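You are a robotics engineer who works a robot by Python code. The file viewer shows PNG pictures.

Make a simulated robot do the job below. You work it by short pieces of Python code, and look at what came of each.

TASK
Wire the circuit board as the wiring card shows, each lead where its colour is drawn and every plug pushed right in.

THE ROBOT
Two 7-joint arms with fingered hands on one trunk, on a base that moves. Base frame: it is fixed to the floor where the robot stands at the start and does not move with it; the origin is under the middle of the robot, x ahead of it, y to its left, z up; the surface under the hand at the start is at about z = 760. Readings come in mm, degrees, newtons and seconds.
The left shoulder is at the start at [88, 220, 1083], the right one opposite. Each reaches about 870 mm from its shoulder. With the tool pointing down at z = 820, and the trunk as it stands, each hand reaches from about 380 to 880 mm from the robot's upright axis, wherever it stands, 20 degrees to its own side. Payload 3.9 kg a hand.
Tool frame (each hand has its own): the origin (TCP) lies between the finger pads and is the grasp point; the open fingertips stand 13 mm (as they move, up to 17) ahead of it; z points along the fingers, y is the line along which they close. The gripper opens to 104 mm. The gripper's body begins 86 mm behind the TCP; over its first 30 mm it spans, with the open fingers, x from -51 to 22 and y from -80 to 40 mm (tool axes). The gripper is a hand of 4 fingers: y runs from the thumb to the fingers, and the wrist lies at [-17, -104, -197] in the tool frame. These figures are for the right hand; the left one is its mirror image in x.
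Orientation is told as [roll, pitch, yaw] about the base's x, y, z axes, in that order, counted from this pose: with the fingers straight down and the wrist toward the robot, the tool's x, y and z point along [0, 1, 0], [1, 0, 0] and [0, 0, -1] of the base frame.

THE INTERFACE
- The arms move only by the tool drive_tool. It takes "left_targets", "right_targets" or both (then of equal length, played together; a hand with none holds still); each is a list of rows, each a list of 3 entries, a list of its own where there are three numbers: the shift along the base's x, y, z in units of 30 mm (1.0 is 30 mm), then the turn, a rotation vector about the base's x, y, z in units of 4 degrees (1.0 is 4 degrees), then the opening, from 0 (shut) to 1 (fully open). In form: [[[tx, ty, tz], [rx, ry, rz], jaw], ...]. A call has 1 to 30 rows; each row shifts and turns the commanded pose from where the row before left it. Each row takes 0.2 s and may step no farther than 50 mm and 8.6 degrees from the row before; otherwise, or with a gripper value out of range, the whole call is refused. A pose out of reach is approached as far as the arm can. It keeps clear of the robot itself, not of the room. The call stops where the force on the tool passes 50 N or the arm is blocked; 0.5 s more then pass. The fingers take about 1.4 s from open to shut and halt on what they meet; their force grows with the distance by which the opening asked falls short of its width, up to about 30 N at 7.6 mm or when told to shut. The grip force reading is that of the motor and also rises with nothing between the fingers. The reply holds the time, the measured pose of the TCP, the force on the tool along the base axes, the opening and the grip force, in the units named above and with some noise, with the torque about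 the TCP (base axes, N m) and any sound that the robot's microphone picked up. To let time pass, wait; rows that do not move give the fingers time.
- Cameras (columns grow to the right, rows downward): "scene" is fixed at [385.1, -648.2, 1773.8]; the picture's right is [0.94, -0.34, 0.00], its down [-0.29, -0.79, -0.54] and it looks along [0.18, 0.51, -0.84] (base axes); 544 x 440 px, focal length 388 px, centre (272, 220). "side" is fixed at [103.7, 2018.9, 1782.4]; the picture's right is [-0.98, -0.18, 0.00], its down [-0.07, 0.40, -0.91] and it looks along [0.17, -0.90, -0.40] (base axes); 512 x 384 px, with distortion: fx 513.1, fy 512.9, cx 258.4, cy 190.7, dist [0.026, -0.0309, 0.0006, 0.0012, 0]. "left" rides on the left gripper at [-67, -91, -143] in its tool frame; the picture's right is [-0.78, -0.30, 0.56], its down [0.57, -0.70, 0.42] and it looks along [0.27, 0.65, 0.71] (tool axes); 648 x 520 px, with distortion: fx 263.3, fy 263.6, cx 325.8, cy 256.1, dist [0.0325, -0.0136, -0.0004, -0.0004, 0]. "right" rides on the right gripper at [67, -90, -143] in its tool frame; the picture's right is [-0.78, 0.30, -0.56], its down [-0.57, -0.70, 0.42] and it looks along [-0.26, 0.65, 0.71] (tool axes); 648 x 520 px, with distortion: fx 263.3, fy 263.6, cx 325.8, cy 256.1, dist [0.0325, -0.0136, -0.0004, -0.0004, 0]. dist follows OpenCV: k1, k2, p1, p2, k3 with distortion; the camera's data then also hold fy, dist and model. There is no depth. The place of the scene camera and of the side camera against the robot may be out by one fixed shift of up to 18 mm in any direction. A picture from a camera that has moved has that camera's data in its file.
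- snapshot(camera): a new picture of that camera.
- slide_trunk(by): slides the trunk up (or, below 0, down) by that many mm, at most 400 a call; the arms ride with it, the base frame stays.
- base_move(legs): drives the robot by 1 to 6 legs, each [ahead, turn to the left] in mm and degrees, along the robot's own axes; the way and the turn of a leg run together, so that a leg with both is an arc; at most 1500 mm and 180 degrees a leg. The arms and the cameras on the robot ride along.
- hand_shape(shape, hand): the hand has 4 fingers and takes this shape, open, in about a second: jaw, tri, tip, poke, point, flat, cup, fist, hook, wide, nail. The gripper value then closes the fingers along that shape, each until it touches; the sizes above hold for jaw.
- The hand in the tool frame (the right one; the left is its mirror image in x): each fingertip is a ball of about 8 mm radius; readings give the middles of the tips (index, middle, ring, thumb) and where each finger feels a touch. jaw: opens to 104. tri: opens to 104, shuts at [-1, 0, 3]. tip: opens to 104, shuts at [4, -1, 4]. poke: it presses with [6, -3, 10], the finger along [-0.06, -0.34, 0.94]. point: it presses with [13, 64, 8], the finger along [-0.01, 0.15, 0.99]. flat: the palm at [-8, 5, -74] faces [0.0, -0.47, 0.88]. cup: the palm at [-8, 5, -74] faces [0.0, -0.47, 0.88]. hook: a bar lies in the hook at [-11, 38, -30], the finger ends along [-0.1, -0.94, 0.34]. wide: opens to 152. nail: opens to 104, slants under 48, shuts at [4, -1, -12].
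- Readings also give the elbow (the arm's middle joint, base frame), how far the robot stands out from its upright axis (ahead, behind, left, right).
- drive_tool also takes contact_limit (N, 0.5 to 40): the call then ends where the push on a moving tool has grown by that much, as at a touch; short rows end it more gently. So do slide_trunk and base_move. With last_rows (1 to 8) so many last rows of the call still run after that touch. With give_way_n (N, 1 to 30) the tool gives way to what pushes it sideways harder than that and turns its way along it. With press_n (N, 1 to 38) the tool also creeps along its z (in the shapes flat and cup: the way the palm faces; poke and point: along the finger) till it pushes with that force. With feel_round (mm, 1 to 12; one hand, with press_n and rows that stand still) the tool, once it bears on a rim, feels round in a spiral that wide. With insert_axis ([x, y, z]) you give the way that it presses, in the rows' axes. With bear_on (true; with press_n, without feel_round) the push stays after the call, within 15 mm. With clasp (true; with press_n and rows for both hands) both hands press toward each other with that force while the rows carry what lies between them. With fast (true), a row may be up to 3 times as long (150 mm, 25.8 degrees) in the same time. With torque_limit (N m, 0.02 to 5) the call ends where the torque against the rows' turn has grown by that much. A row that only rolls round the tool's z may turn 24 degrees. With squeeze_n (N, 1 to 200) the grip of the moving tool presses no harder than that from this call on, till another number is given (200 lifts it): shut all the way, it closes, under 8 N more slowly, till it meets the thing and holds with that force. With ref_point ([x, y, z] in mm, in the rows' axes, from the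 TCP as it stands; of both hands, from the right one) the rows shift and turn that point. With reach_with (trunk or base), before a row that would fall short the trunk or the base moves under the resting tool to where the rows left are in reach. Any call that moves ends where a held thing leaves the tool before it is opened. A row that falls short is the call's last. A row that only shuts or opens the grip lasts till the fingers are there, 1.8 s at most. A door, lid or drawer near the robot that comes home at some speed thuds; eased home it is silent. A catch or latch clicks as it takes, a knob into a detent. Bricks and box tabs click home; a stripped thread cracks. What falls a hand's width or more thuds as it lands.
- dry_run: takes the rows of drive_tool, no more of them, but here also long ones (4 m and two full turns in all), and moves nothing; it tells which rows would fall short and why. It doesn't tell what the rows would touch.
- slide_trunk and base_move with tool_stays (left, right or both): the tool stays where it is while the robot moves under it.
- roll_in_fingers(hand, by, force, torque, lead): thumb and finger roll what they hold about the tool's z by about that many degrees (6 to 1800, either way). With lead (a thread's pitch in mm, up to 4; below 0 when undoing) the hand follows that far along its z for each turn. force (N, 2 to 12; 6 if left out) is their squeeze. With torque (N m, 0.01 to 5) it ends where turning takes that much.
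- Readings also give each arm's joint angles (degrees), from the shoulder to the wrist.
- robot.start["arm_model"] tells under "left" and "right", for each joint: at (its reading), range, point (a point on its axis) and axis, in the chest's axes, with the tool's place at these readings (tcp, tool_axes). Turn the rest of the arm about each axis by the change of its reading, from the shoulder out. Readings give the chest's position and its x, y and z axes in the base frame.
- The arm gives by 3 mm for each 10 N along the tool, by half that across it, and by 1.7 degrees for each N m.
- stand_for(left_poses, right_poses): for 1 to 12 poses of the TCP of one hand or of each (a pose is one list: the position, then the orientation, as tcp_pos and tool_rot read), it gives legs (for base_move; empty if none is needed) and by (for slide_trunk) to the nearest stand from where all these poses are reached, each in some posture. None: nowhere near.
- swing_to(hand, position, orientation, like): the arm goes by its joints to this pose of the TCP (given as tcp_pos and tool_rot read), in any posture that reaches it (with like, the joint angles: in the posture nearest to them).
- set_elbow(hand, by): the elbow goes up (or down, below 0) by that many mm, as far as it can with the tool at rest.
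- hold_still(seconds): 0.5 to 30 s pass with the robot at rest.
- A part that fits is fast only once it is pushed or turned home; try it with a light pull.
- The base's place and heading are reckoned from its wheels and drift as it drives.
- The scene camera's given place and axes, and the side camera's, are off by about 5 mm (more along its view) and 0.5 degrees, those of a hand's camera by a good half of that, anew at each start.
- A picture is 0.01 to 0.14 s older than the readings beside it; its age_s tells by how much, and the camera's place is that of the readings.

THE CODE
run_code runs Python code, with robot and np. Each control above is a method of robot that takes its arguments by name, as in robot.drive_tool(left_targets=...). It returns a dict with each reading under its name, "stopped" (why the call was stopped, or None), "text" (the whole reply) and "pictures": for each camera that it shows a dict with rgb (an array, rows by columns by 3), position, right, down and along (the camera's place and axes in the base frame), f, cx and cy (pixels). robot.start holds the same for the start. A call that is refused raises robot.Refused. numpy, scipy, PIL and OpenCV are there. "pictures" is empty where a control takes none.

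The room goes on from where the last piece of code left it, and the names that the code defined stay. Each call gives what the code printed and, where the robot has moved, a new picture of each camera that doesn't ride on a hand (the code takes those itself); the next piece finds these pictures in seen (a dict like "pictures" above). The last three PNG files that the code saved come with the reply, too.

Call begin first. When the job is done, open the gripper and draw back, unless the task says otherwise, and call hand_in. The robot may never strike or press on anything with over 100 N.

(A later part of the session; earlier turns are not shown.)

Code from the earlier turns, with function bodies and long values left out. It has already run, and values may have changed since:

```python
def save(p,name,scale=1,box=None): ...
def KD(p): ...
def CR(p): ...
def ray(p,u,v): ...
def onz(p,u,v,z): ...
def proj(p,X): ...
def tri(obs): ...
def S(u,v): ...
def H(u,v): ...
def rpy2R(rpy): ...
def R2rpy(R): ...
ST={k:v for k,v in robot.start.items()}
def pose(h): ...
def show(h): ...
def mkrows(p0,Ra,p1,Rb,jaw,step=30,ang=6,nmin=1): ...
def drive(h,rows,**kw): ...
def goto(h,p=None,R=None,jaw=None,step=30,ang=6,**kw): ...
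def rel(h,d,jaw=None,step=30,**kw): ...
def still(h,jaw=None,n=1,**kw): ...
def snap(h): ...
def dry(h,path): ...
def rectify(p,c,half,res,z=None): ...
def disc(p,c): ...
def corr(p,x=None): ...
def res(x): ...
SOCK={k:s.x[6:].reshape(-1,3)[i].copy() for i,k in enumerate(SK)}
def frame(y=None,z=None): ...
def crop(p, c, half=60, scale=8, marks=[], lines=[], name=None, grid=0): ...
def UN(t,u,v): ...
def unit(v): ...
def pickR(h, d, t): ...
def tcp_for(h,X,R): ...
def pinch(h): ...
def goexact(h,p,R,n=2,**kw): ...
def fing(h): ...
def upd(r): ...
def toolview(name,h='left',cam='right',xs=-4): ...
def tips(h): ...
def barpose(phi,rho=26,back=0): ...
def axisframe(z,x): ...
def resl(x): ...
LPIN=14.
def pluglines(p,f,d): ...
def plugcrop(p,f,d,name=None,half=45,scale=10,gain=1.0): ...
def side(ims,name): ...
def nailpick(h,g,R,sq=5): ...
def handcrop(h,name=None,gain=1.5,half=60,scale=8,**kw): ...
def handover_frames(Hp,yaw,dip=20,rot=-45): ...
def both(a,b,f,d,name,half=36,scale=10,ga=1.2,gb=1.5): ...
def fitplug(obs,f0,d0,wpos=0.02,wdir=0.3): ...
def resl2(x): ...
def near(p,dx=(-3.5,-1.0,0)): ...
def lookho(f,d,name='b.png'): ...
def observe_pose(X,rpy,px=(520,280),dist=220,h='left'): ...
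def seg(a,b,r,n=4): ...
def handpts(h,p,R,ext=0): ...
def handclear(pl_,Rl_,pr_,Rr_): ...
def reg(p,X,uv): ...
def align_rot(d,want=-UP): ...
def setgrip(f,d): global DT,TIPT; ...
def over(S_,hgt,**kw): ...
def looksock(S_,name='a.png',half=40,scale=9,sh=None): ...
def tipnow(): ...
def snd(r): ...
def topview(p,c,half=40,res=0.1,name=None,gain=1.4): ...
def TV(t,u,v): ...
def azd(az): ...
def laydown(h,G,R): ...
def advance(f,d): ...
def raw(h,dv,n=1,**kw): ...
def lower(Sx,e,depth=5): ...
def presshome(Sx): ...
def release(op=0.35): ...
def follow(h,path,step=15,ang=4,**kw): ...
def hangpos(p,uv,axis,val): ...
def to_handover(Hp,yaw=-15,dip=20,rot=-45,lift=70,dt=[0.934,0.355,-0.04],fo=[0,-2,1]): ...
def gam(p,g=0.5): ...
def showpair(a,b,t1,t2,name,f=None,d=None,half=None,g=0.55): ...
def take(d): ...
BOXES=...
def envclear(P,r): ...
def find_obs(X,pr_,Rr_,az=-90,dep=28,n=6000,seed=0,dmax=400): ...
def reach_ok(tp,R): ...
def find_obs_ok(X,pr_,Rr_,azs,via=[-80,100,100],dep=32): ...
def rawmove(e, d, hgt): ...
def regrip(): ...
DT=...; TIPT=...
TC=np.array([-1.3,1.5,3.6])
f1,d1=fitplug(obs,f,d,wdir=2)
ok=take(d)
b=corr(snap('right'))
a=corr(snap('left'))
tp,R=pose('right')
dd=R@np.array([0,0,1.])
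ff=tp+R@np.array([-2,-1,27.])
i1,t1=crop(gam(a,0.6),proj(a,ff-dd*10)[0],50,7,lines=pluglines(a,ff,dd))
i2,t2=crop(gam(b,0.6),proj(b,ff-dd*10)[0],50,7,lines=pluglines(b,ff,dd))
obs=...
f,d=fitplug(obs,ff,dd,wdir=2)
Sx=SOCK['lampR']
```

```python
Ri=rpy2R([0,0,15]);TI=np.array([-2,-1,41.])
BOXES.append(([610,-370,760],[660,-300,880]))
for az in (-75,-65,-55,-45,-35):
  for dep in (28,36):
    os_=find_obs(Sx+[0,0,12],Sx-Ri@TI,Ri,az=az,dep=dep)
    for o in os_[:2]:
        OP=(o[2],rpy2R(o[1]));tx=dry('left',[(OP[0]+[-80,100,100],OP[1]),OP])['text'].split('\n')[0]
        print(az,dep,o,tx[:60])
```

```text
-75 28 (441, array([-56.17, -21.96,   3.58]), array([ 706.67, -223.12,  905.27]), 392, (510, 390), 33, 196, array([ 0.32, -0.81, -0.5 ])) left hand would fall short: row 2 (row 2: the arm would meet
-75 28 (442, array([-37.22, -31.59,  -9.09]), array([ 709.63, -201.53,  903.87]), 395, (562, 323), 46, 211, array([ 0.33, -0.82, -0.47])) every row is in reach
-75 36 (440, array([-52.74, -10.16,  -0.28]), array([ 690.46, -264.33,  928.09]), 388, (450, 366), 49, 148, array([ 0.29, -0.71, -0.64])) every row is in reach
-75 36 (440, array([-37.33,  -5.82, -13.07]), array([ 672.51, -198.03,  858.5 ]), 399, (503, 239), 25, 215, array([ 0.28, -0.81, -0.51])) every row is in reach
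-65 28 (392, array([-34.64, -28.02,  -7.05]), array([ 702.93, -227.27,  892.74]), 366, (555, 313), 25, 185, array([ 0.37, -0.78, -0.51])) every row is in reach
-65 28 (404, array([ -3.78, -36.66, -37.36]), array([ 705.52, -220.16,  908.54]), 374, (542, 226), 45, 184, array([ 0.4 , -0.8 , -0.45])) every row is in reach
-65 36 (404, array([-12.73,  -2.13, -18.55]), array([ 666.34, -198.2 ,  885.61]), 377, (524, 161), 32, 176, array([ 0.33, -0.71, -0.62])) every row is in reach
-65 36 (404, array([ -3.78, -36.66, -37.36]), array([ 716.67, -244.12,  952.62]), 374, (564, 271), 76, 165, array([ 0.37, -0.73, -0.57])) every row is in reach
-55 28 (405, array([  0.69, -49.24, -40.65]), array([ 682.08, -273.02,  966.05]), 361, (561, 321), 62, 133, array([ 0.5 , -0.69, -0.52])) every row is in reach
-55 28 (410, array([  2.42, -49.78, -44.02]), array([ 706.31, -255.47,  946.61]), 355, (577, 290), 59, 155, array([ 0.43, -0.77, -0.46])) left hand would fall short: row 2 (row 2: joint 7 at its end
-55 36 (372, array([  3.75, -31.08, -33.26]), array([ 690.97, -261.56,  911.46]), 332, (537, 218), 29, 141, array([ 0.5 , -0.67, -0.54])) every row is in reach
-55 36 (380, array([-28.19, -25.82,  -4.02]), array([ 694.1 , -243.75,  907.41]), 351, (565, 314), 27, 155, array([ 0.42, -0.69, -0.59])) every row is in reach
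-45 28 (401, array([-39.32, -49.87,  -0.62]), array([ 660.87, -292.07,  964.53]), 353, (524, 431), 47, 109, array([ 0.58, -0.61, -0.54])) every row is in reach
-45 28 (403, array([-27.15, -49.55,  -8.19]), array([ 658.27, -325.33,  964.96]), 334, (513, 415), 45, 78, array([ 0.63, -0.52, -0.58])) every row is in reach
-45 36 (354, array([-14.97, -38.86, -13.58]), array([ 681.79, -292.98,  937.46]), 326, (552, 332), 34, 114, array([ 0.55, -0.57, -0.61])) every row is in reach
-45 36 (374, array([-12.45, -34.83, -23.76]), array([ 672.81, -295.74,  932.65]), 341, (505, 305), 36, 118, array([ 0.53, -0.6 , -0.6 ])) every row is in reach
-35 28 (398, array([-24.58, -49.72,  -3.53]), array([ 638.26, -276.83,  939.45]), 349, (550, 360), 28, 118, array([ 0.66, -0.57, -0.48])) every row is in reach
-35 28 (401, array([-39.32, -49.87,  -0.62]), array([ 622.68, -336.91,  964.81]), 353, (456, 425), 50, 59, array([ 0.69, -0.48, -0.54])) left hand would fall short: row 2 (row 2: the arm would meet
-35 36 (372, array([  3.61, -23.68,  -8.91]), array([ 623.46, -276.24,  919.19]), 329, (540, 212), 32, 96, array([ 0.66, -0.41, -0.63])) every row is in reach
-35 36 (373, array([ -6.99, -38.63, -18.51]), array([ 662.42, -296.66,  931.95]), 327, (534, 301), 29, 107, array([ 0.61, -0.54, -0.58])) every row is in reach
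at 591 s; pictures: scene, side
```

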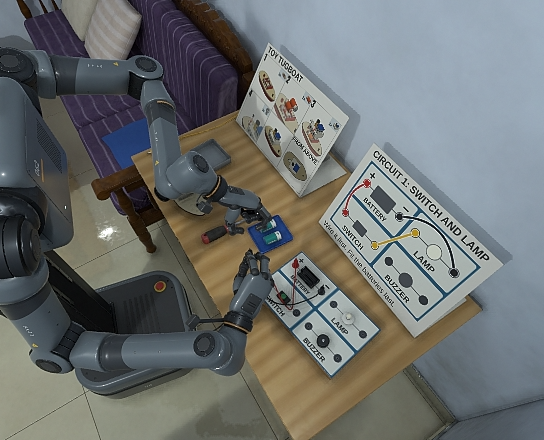

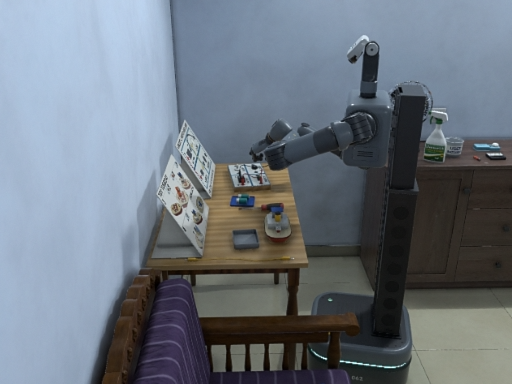

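```python
R0_=rpy2R([0,0,0])
path=[([520,-300,1000],rpy2R([30,-20,5])),([620,-330,1000],rpy2R([0,0,10])),([735,-350,980],rpy2R([0,-10,10])),([745,-390,900],rpy2R([0,-10,10])),([715,-460,880],rpy2R([0,0,15]))]
print(dry('right',path)['text'])
for p,R in path: print(np.round(envclear(*handpts('right',np.array(p,float),R))), np.linalg.norm(np.array(p)-[635,-325,825]))
goto('left',[540,-60,1020],rpy2R([-10,-20,-20]),step=25);show('left')
```

```text
every row is in reach
right fingertips at the last pose, as now bent (base frame): [[716.0, -452.0, 875.0], [725.0, -469.0, 875.0], [718.0, -490.0, 943.0], [706.0, -461.0, 877.0]]
[225. 314. 408. 163. 250. 350. 302. 116. 142.] 210.8909670896314
[238. 228. 370. 176. 261. 394. 318. 126. 118.] 175.71283390805579
[214. 128. 356. 152. 271. 414. 343. 127. 100.] 186.14510468986285
[134.  85. 380.  72. 258. 414. 338.  96.  39.] 148.15532390029054
[118. 110. 442.  56. 305. 476. 397. 136.  85.] 166.2828914831589
left stop: None | pos [541.7, -58.4, 1019.2] rot [-9.8, -20.2, -20.1] F [0.4, -0.3, -0.6] M [0.0, -0.01, 0.01] w 25.0 gf 0.0 
   q [66.7, 52.1, -81.3, 124.2, 13.8, -56.8, 92.4] elb [323.3, 384.0, 1183.6] t 592.6
at 593 s; pictures: scene, side
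```

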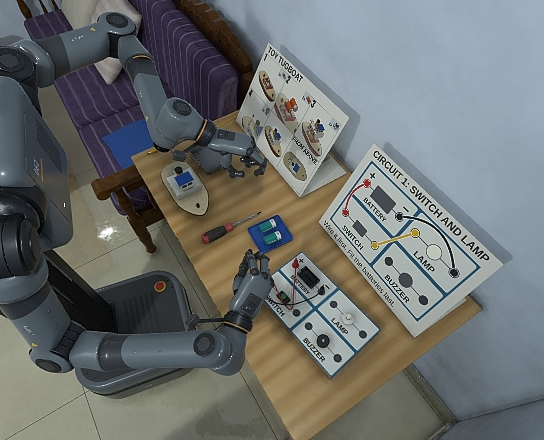

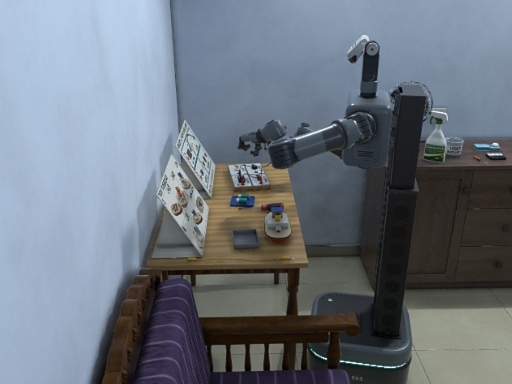

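```python
r=follow('right',path[:2],step=15,ang=5);show('right');print(ST['right_touch'])
r=follow('right',path[2:3],step=15,ang=5);show('right');print(ST['right_touch'])
a=corr(snap('left'));b=corr(snap('right'));save(a,'l.png');save(b,'r.png')
```

```text
right stop: None | pos [619.6, -331.3, 998.0] rot [-0.2, 0.1, 10.0] F [0.9, 1.2, 0.3] M [-0.04, 0.05, -0.01] w 0.0 gf 8.7 
   q [23.1, 48.7, -8.6, 105.8, 46.4, -79.1, 15.2] elb [201.2, -427.8, 1060.0] t 596.2
[[4.3, 2.6, 5.0], [-7.3, 4.4, 3.8], None, [0.2, -2.1, 2.6]]
right stop: None | pos [734.8, -349.5, 983.1] rot [0.2, -10.3, 10.2] F [0.0, -0.2, 0.4] M [-0.02, 0.01, -0.03] w 0.0 gf 9.0 
   q [36.1, 42.1, -13.6, 79.8, 44.7, -60.1, 4.4] elb [264.8, -387.9, 1070.5] t 598.3
[[2.8, 3.7, 4.7], [-7.0, 6.2, 4.0], None, [-0.5, -2.3, 2.9]]
at 598 s; pictures: scene, side, l.png, r.png
```

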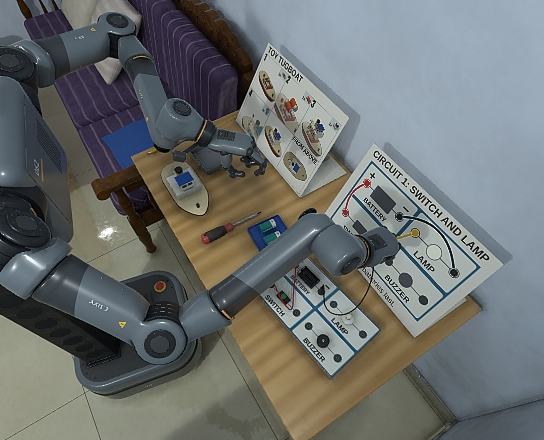

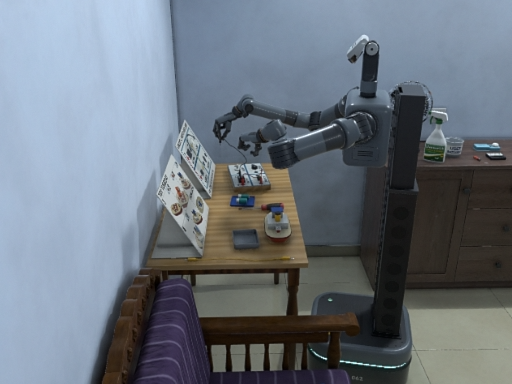

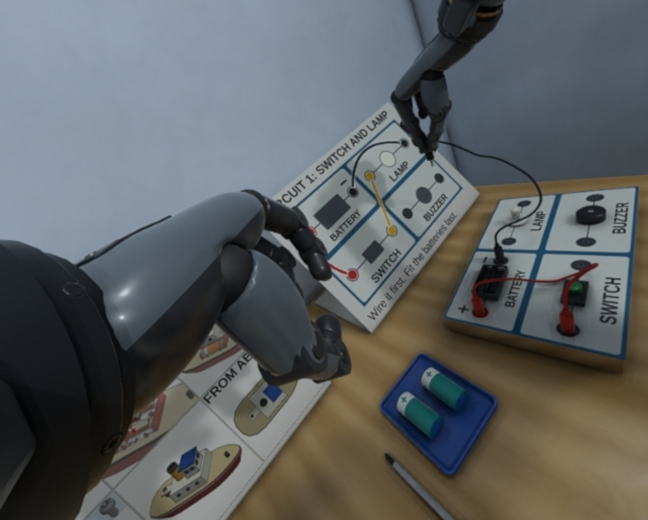

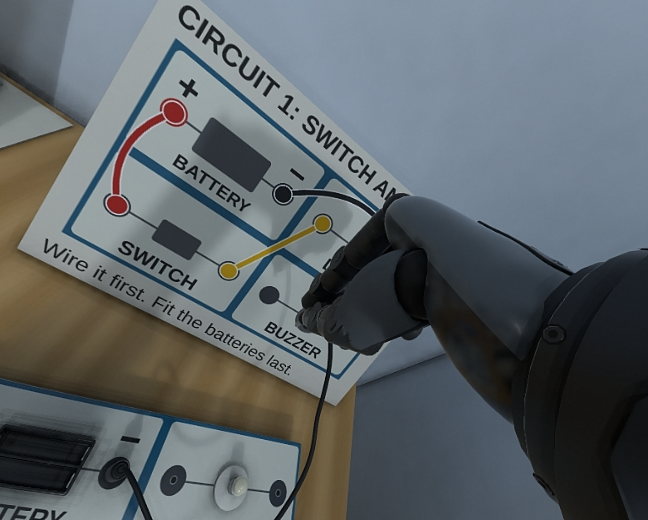

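```python
Ri=rpy2R([0,0,20]);TIPT=np.array([-3,-2,40.]);DT=np.array([0,0,1.])
goto('right',Sx+[5,0,70]-Ri@TIPT,Ri,step=12,contact_limit=4);show('right')
OP=(np.array([681.8,-293,937.5]),rpy2R([-15,-38.9,-13.6]))
goto('left',OP[0]+[-80,100,100],OP[1],step=25);show('left')
goexact('right',Sx+[0,0,14]-Ri@TIPT,Ri,step=8,contact_limit=3);show('right');print(ST['right_touch'])
goto('left',*OP,step=15,contact_limit=5);show('left')
a,b,t1,t2,f,d=looksock(Sx,half=35,scale=10);save(a,'l.png');save(b,'r.png')
```

```text
right stop: None | pos [691.4, -461.0, 898.2] rot [-0.1, 0.1, 19.8] F [-1.0, 0.0, -0.4] M [-0.02, -0.02, 0.0] w 0.0 gf 9.5 
   q [38.2, 46.7, -12.2, 58.5, 63.6, -62.9, -26.7] elb [264.5, -404.8, 1093.1] t 604.6
left stop: None | pos [604.1, -194.9, 1041.3] rot [-14.9, -38.9, -13.8] F [-0.5, -0.6, 0.3] M [-0.01, 0.01, 0.01] w 25.0 gf 0.2 
   q [67.4, 24.5, -81.8, 95.1, -11.7, -57.6, 106.1] elb [356.9, 257.6, 1131.8] t 606.4
right stop: None | pos [688.0, -463.1, 844.2] rot [-0.4, -0.2, 19.7] F [-0.1, 0.3, 0.4] M [-0.01, 0.04, 0.05] w 0.0 gf 9.3 
   q [37.3, 43.5, -12.9, 52.8, 63.8, -57.4, -31.5] elb [264.4, -395.0, 1076.4] t 609.6
[[3.6, 3.4, 6.3], [-6.6, 6.2, 4.1], None, [-0.3, -1.6, 2.7]]
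left stop: None | pos [678.9, -294.7, 934.8] rot [-14.9, -38.9, -13.8] F [0.8, -0.8, -0.1] M [0.03, -0.04, 0.01] w 25.0 gf 0.1 
   q [71.5, -8.6, -93.5, 34.5, -20.7, -33.9, 129.5] elb [323.8, 99.3, 1115.4] t 616.5
[(518, 294, 10), (260, 289, 10)] tip-sock [ 0.04 -1.96 13.49]
at 616 s; pictures: scene, side, a.png, l.png, r.png
```

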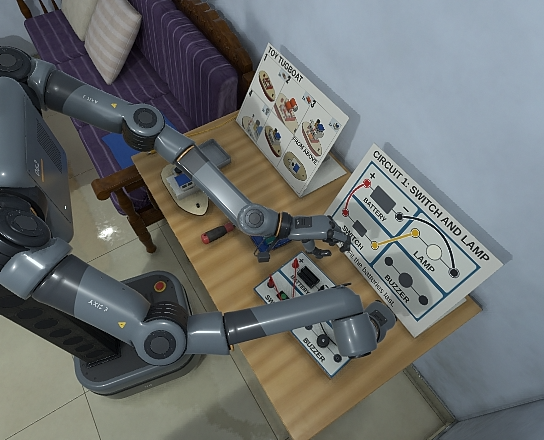

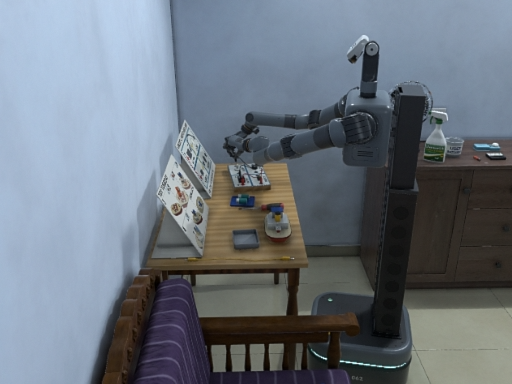

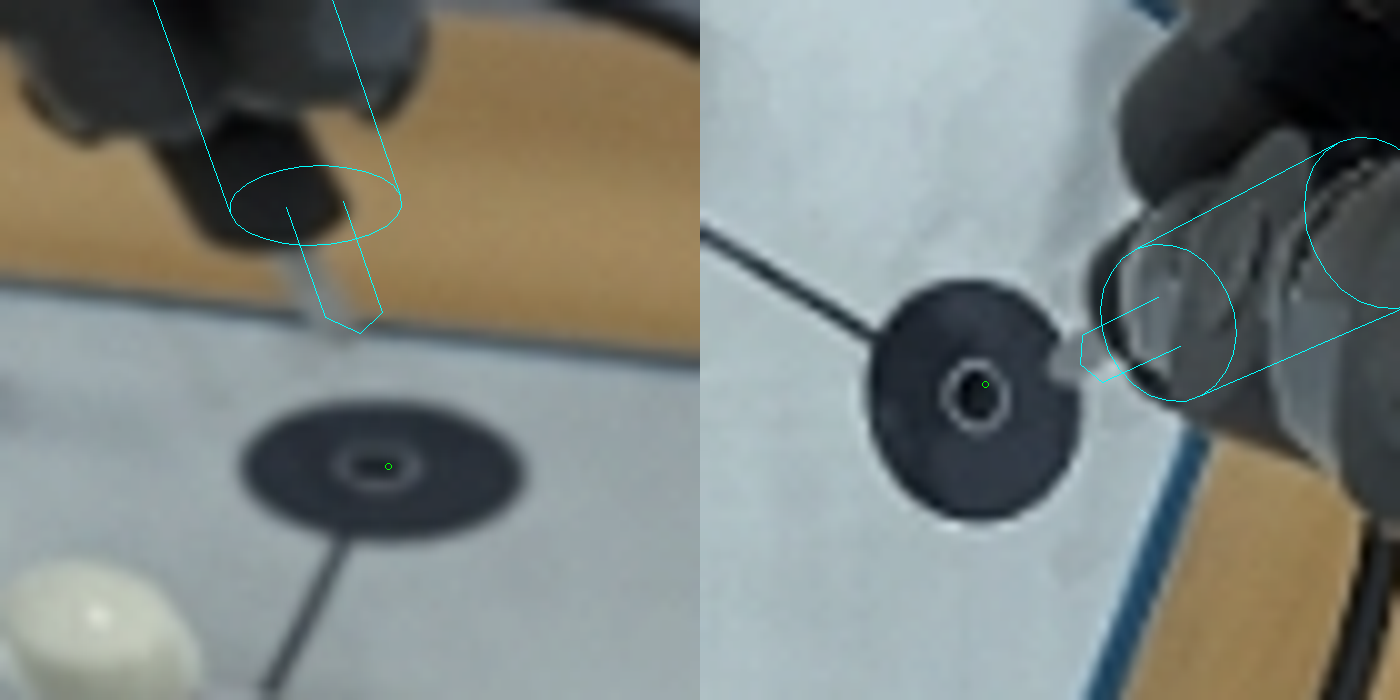

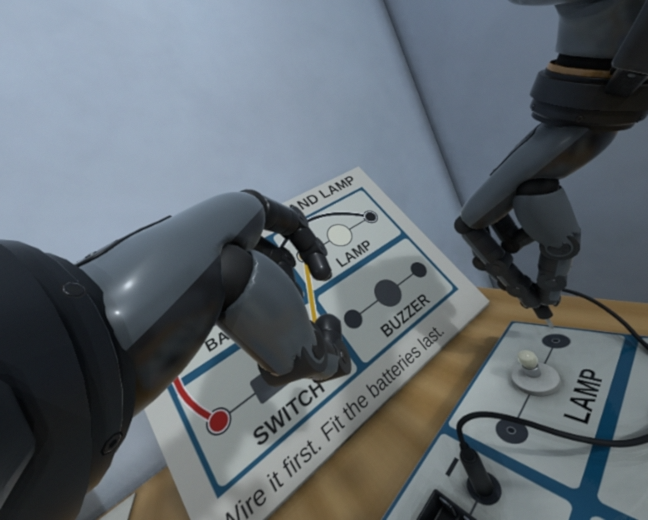

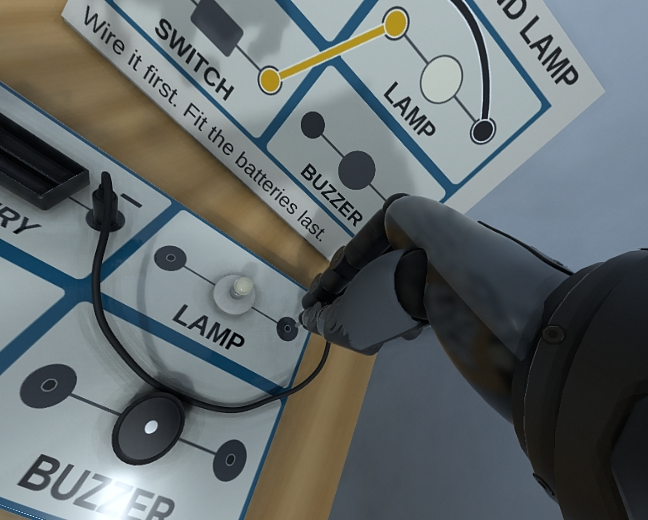

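```python
a2=reg(a,Sx,UN(t1,378,466));b2=reg(b,Sx,UN(t2,277,394));SH=(a2['position']-a['position'],b2['position']-b['position'])
obs=[(a2,'front',UN(t1,272,208)),(a2,'tip',UN(t1,342,352)),(a2,'edge',UN(t1,155,155)),(a2,'edge',UN(t1,195,225)),(a2,'edge',UN(t1,305,120)),(a2,'edge',UN(t1,345,190)),(a2,'axis',UN(t1,315,290)),
(b2,'tip',UN(t2,355,367)),(b2,'front',UN(t2,452,313))]
f1,d1=fitplug(obs,f,d,wpos=0.1,wdir=1);print(f1-f,d1,f1+LPIN*d1-Sx)
showpair(a2,b2,t1,t2,'a.png',f1,d1,half=35,g=0.7)
```

```text
shift [-0.54 -0.44 -0.08]
shift [0.88 0.11 0.47]
res [-0.5 -0.4 -0.1  0.3  0.   0.2 -0.1 -0.3 -0.5 -0.4  0.1 -0.1 -0.1 -0.  -0.1  0.7 -0.2]
[ 2.01  1.33 -1.06] [-0.16 -0.01 -0.99] [-0.21 -0.66 12.61]
at 616 s; pictures: a.png
```

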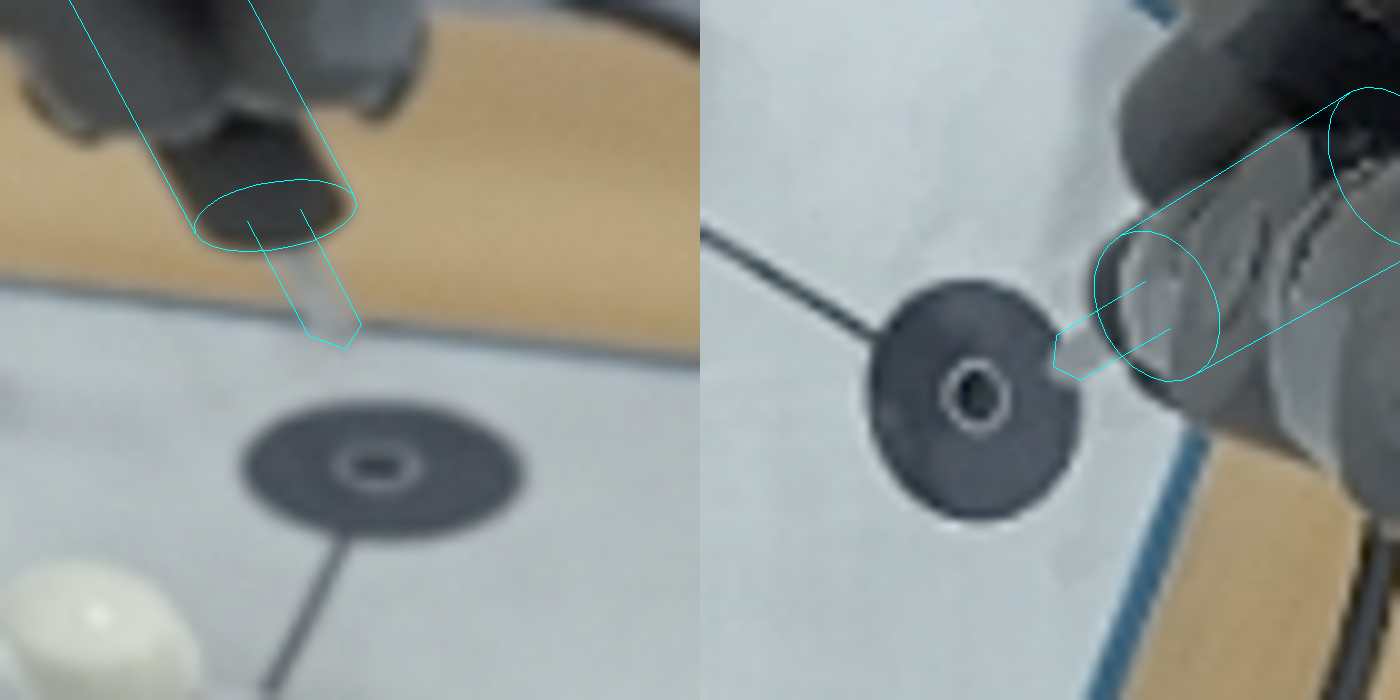

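```python
f,d=f1,d1;e=f+LPIN*d-Sx;setgrip(f,d);print(TIPT,DT);rawmove(e,d,3);show('right');print(ST['right_touch'])
a,b,t1,t2,f,d=looksock(Sx,half=35,scale=10,sh=SH)
```

```text
[-1.69 -1.8  40.87] [ 0.05 -0.15  0.99]
right stop: None | pos [683.6, -460.9, 834.8] rot [-2.8, -9.0, 19.9] F [0.4, -0.6, 0.2] M [0.0, -0.01, -0.05] w 0.0 gf 9.0 
   q [27.4, 43.5, -8.0, 62.6, 65.1, -49.1, -33.6] elb [227.5, -405.9, 1050.8] t 618.3
[[3.2, 2.8, 5.8], [-6.9, 6.8, 3.7], None, [-0.3, -1.9, 3.5]]
[(516, 294, 10), (268, 287, 10)] tip-sock [1.52 2.28 3.25]
at 618 s; pictures: scene, side, a.png
```

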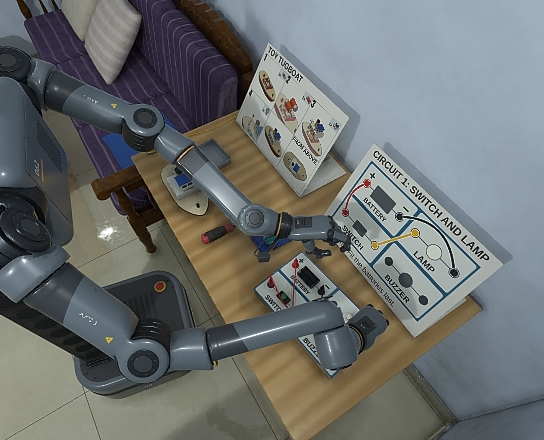

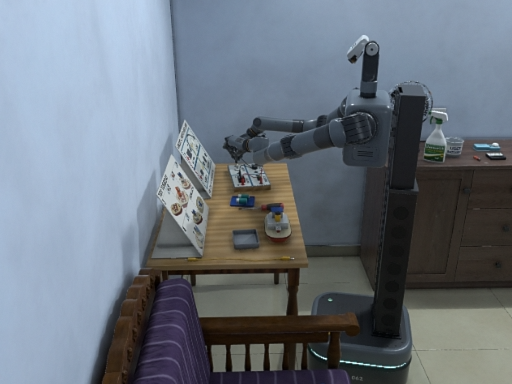

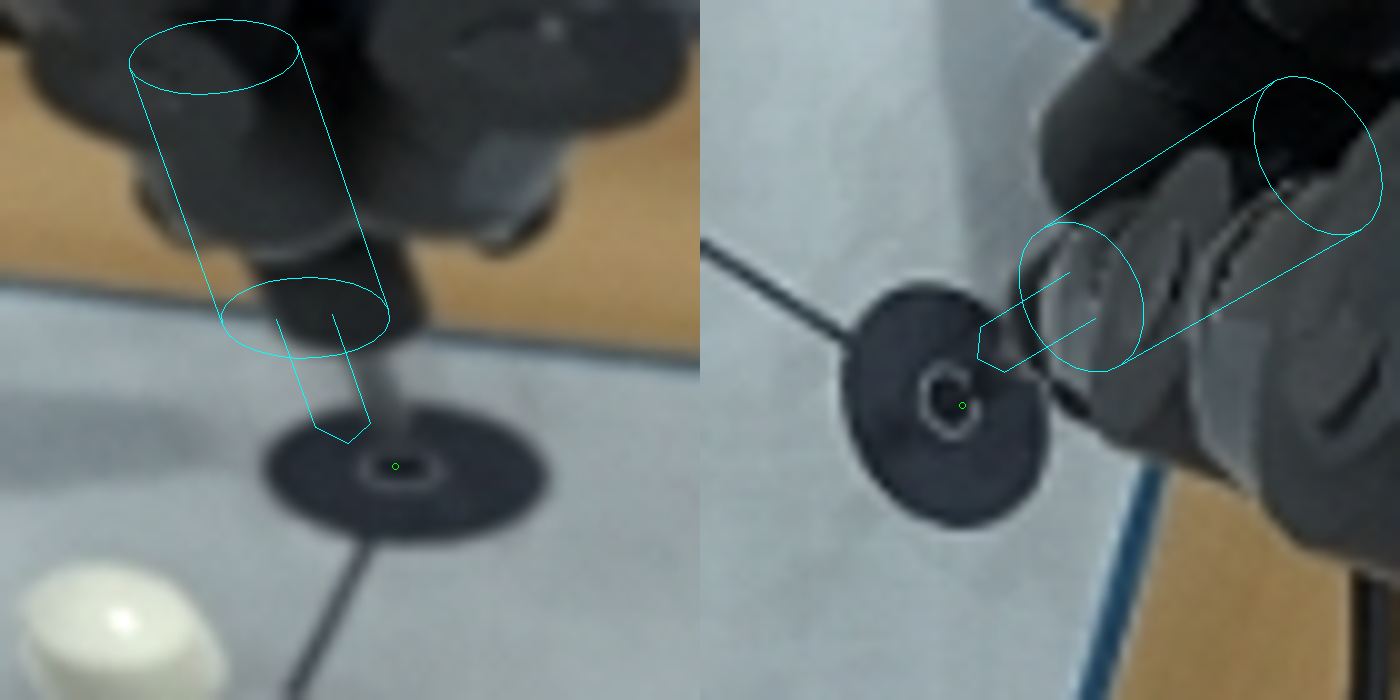

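```python
a2=reg(a,Sx,UN(t1,401,467));b2=reg(b,Sx,UN(t2,250,400))
obs=[(a2,'front',UN(t1,350,316)),(a2,'tip',UN(t1,394,442)),(a2,'edge',UN(t1,250,262)),(a2,'edge',UN(t1,274,325)),(a2,'edge',UN(t1,405,245)),(a2,'edge',UN(t1,427,310)),(a2,'axis',UN(t1,376,385)),
(b2,'tip',UN(t2,278,374)),(b2,'front',UN(t2,372,322))]
f1,d1=fitplug(obs,f,d,wpos=0.05,wdir=2);e=f1+LPIN*d1-Sx;print(f1-f,d1,e)
showpair(a2,b2,t1,t2,'b.png',f1,d1,half=35,g=0.7)
```

```text
shift [0.33 0.24 0.08]
shift [ 0.26 -0.98  0.41]
res [ 0.1  0.2 -0.1  0.2  0.4 -0.2 -0.4 -0.6 -0.6 -0.5  0.3  0.1 -0.8  0.2 -0.1 -0.  -0. ]
[-2.14 -1.67  0.29] [ 0.04 -0.02 -1.  ] [-0.11  0.31  3.55]
at 618 s; pictures: b.png
```

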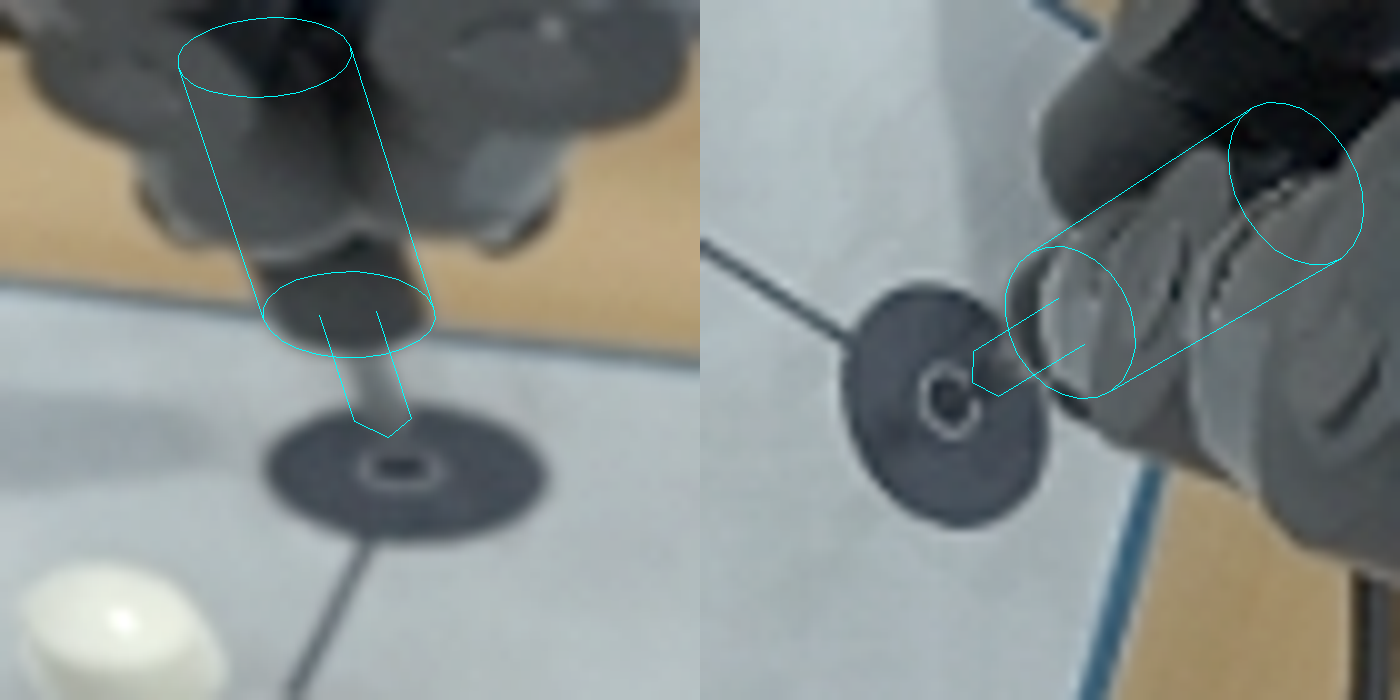

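```python
f,d=f1,d1;setgrip(f,d)
r=raw('right',[0,-0.2,-8.5],8,contact_limit=4);show('right');print(ST['right_touch'],tipnow()-Sx)
a,b,t1,t2,f,d=looksock(Sx,half=35,scale=10,sh=SH)
```

```text
right stop: None | pos [681.2, -462.4, 827.9] rot [-2.8, -9.0, 20.0] F [0.9, 0.9, 0.5] M [0.04, -0.02, 0.02] w 0.0 gf 9.0 
   q [27.6, 42.9, -8.2, 61.4, 65.3, -48.3, -34.6] elb [225.0, -402.2, 1049.9] t 620.2
[[3.1, 2.7, 5.8], [-7.0, 5.9, 3.4], None, [0.2, -2.2, 3.0]] [-2.51 -1.18 -3.35]
[(516, 294, 10), (272, 284, 10)] tip-sock [-2.51 -1.18 -3.35]
at 620 s; pictures: scene, side, a.png
```

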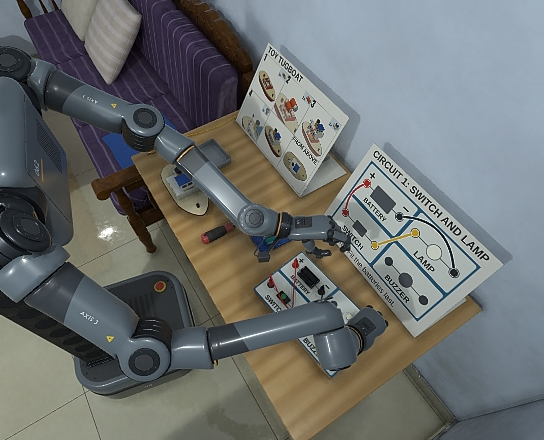

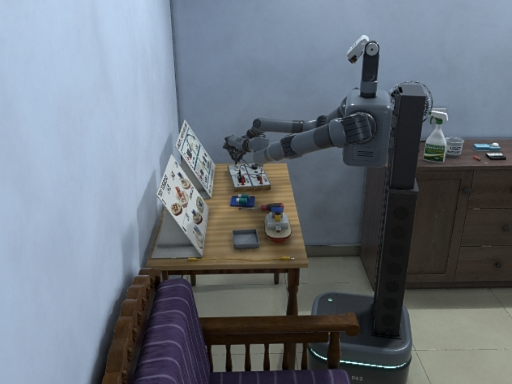

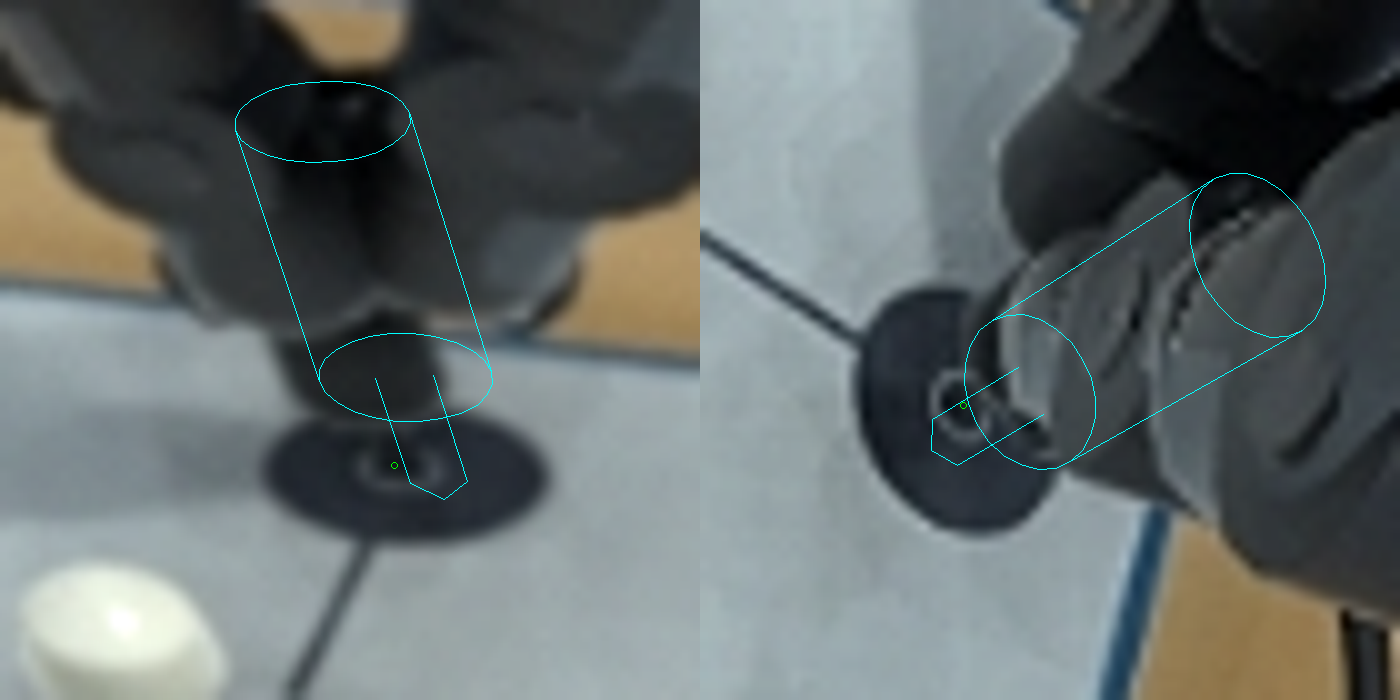

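```python
ok=presshome(Sx);print(ok);show('right');print(ST['right_fingertips'])
a,b,t1,t2,f,d=looksock(Sx,half=35,scale=10,sh=SH)
```

```text
7 [-0.86  0.98 -8.94] [0.2, 1.9, 7.0] [[3.4, 3.0, 9.4], [-7.1, 7.3, 4.7], None, [-0.1, -0.5, 3.1]] 17.9 []
13 [ 0.87  2.11 -8.91] [0.8, 0.3, 12.8] [[2.8, 2.2, 10.0], [-7.7, 7.2, 5.5], None, [-0.2, -0.1, 3.1]] 25.6 []
16 [ 1.14  2.04 -9.3 ] [-1.0, 0.1, 16.0] [[3.2, 3.1, 9.6], [-6.5, 6.7, 5.7], None, [-0.2, 0.6, 3.2]] 24.9 []
False
right stop: None | pos [684.3, -459.3, 821.9] rot [-2.9, -9.8, 20.0] F [-1.0, 0.1, 16.0] M [0.12, -0.08, 0.0] w 0.0 gf 24.9 
   q [28.2, 42.1, -8.1, 59.3, 66.2, -47.1, -36.8] elb [230.5, -399.6, 1052.9] t 625.7
[[7.0, 1.4, 2.8], [-11.2, 10.3, 4.8], [-29.8, -5.4, -63.9], [-0.1, -5.7, 2.2]]
[(515, 295, 10), (276, 284, 10)] tip-sock [ 1.14  2.04 -9.3 ]
at 626 s; pictures: scene, side, a.png
```

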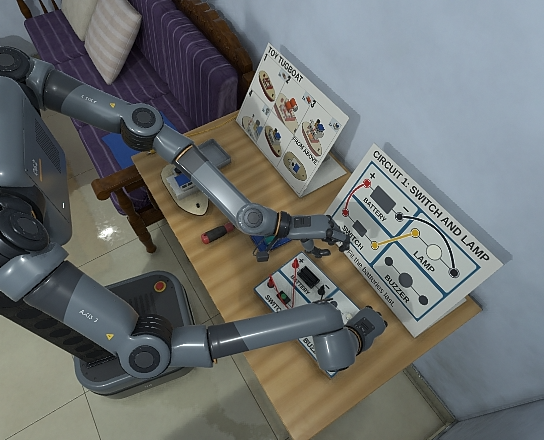

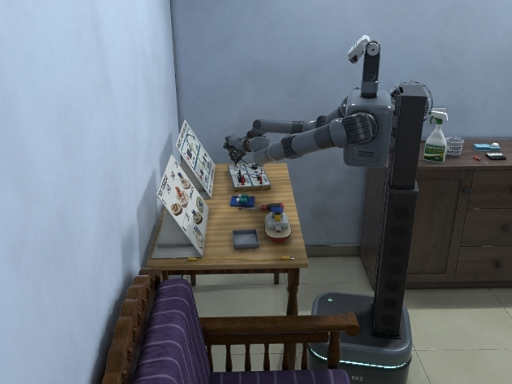

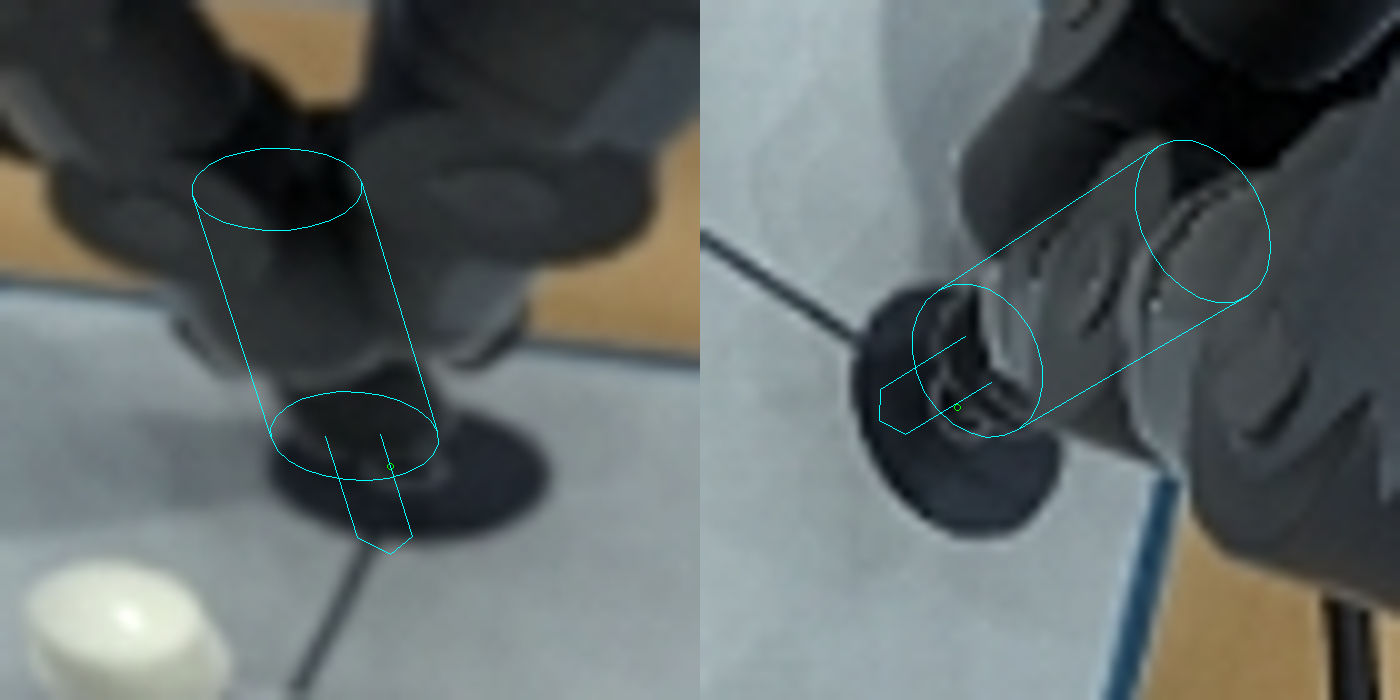

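```python
r=still('right',n=6,press_n=1.5,insert_axis=[0,0,-1],squeeze_n=13);show('right');print(snd(r))
r=still('right',0.25,n=3);show('right');print(ST['right_touch'],snd(r))
a,b,t1,t2,f,d=looksock(Sx,half=35,scale=10,sh=SH)
showpair(a,b,t1,t2,'a.png',Sx+[0,0,5],np.array([0,0,-1.]),half=35,g=0.6)
```

```text
right stop: None | pos [682.3, -461.6, 822.5] rot [-2.7, -9.0, 19.9] F [-0.7, -0.2, 1.9] M [0.06, -0.02, -0.03] w 0.0 gf 9.0 
   q [27.9, 42.5, -8.3, 60.5, 65.5, -48.0, -35.3] elb [228.4, -400.3, 1049.6] t 627.4
[]
right stop: None | pos [683.2, -462.4, 821.8] rot [-2.8, -9.0, 19.9] F [-0.6, -0.1, 0.5] M [0.02, -0.01, 0.0] w 26.2 gf 0.0 
   q [27.9, 42.5, -8.3, 60.3, 65.5, -47.9, -35.5] elb [228.4, -400.3, 1049.6] t 629.4
None []
[(516, 295, 10), (275, 280, 10)] tip-sock [-0.51 -1.19 -9.45]
at 629 s; pictures: scene, side, a.png
```

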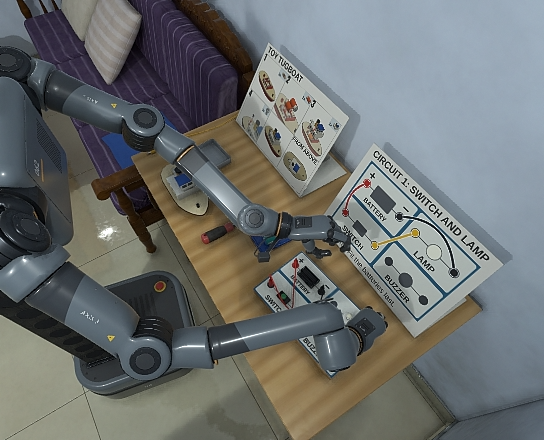

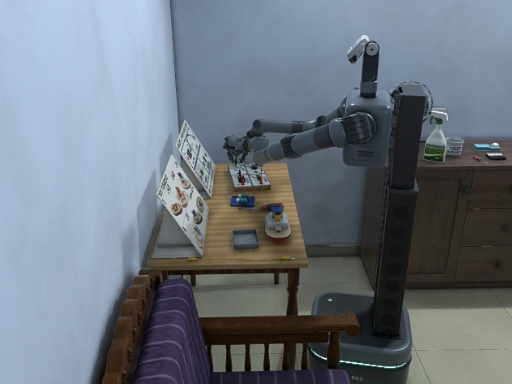

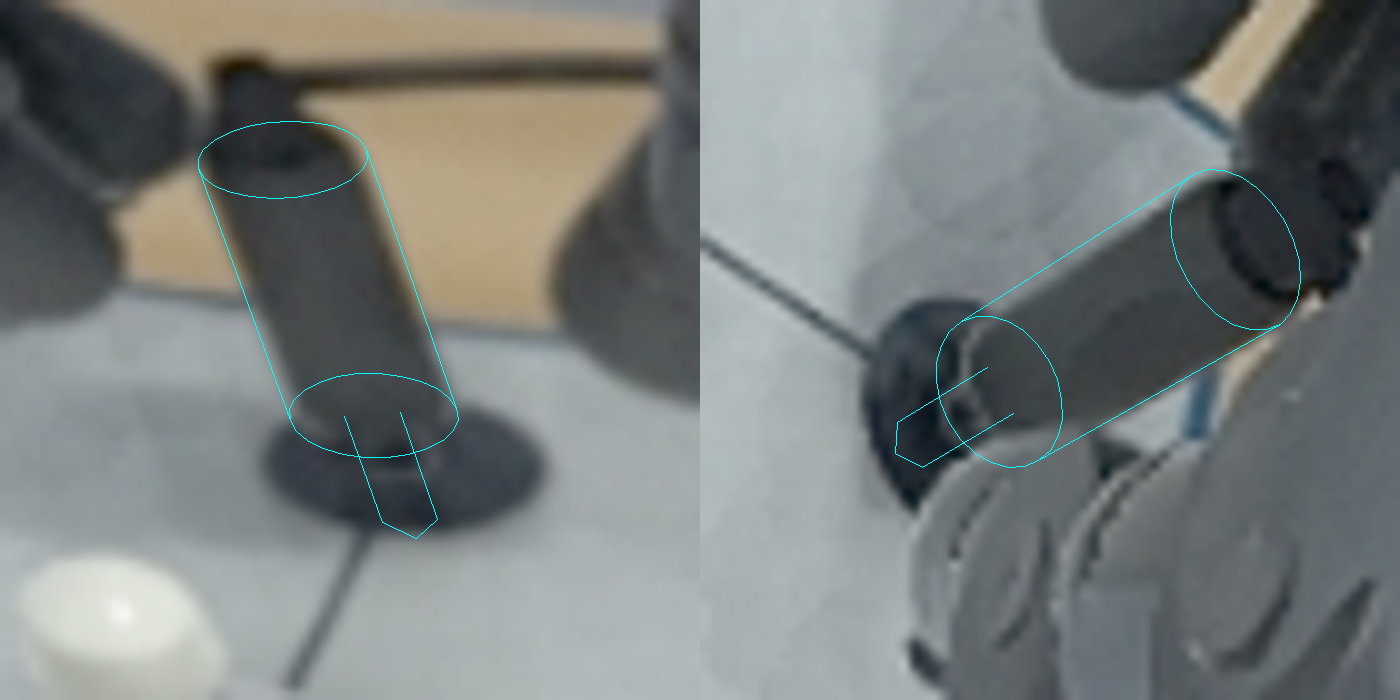

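```python
raw('right',[0,0,6],2);show('right')
Ri=rpy2R([0,-2,20]);G=Sx+[0,0,5.5+21.5]
goto('right',G-Ri@TC+[0,0,8],Ri,step=3,ang=2,contact_limit=3);show('right')
goexact('right',G-Ri@TC,Ri,step=3,contact_limit=3);show('right');print(ST['right_touch'])
a,b,t1,t2,f,d=looksock(Sx,half=35,scale=10,sh=SH)
showpair(a,b,t1,t2,'a.png',Sx+[0,0,5.5],np.array([0,0,-1.]),half=35,g=0.6)
tp,R=pose('right');print(R.T@(G-tp))
```

```text
right stop: None | pos [683.0, -462.5, 828.7] rot [-2.8, -8.9, 19.9] F [-1.1, -0.7, 0.9] M [-0.02, 0.03, 0.02] w 26.2 gf 0.0 
   q [27.7, 42.9, -8.1, 61.4, 65.2, -48.6, -34.6] elb [230.4, -402.7, 1047.4] t 630.1
right stop: None | pos [685.7, -462.0, 828.0] rot [0.2, -2.1, 20.0] F [1.0, -0.7, 0.8] M [-0.01, 0.0, 0.02] w 26.2 gf 0.1 
   q [36.4, 42.5, -11.7, 50.8, 65.8, -55.2, -35.2] elb [261.4, -393.5, 1070.6] t 631.5
right stop: None | pos [684.6, -463.6, 821.9] rot [0.1, -2.4, 20.0] F [-0.5, 0.0, -0.2] M [0.01, 0.04, 0.01] w 26.2 gf 0.0 
   q [35.7, 42.2, -11.5, 50.7, 65.8, -54.2, -35.8] elb [259.3, -389.5, 1067.2] t 633.2
None
[(515, 295, 10), (275, 278, 10)] tip-sock [-4.15 -2.06 -9.56]
[-2.44  2.2   3.97]
at 633 s; pictures: scene, side, a.png
```

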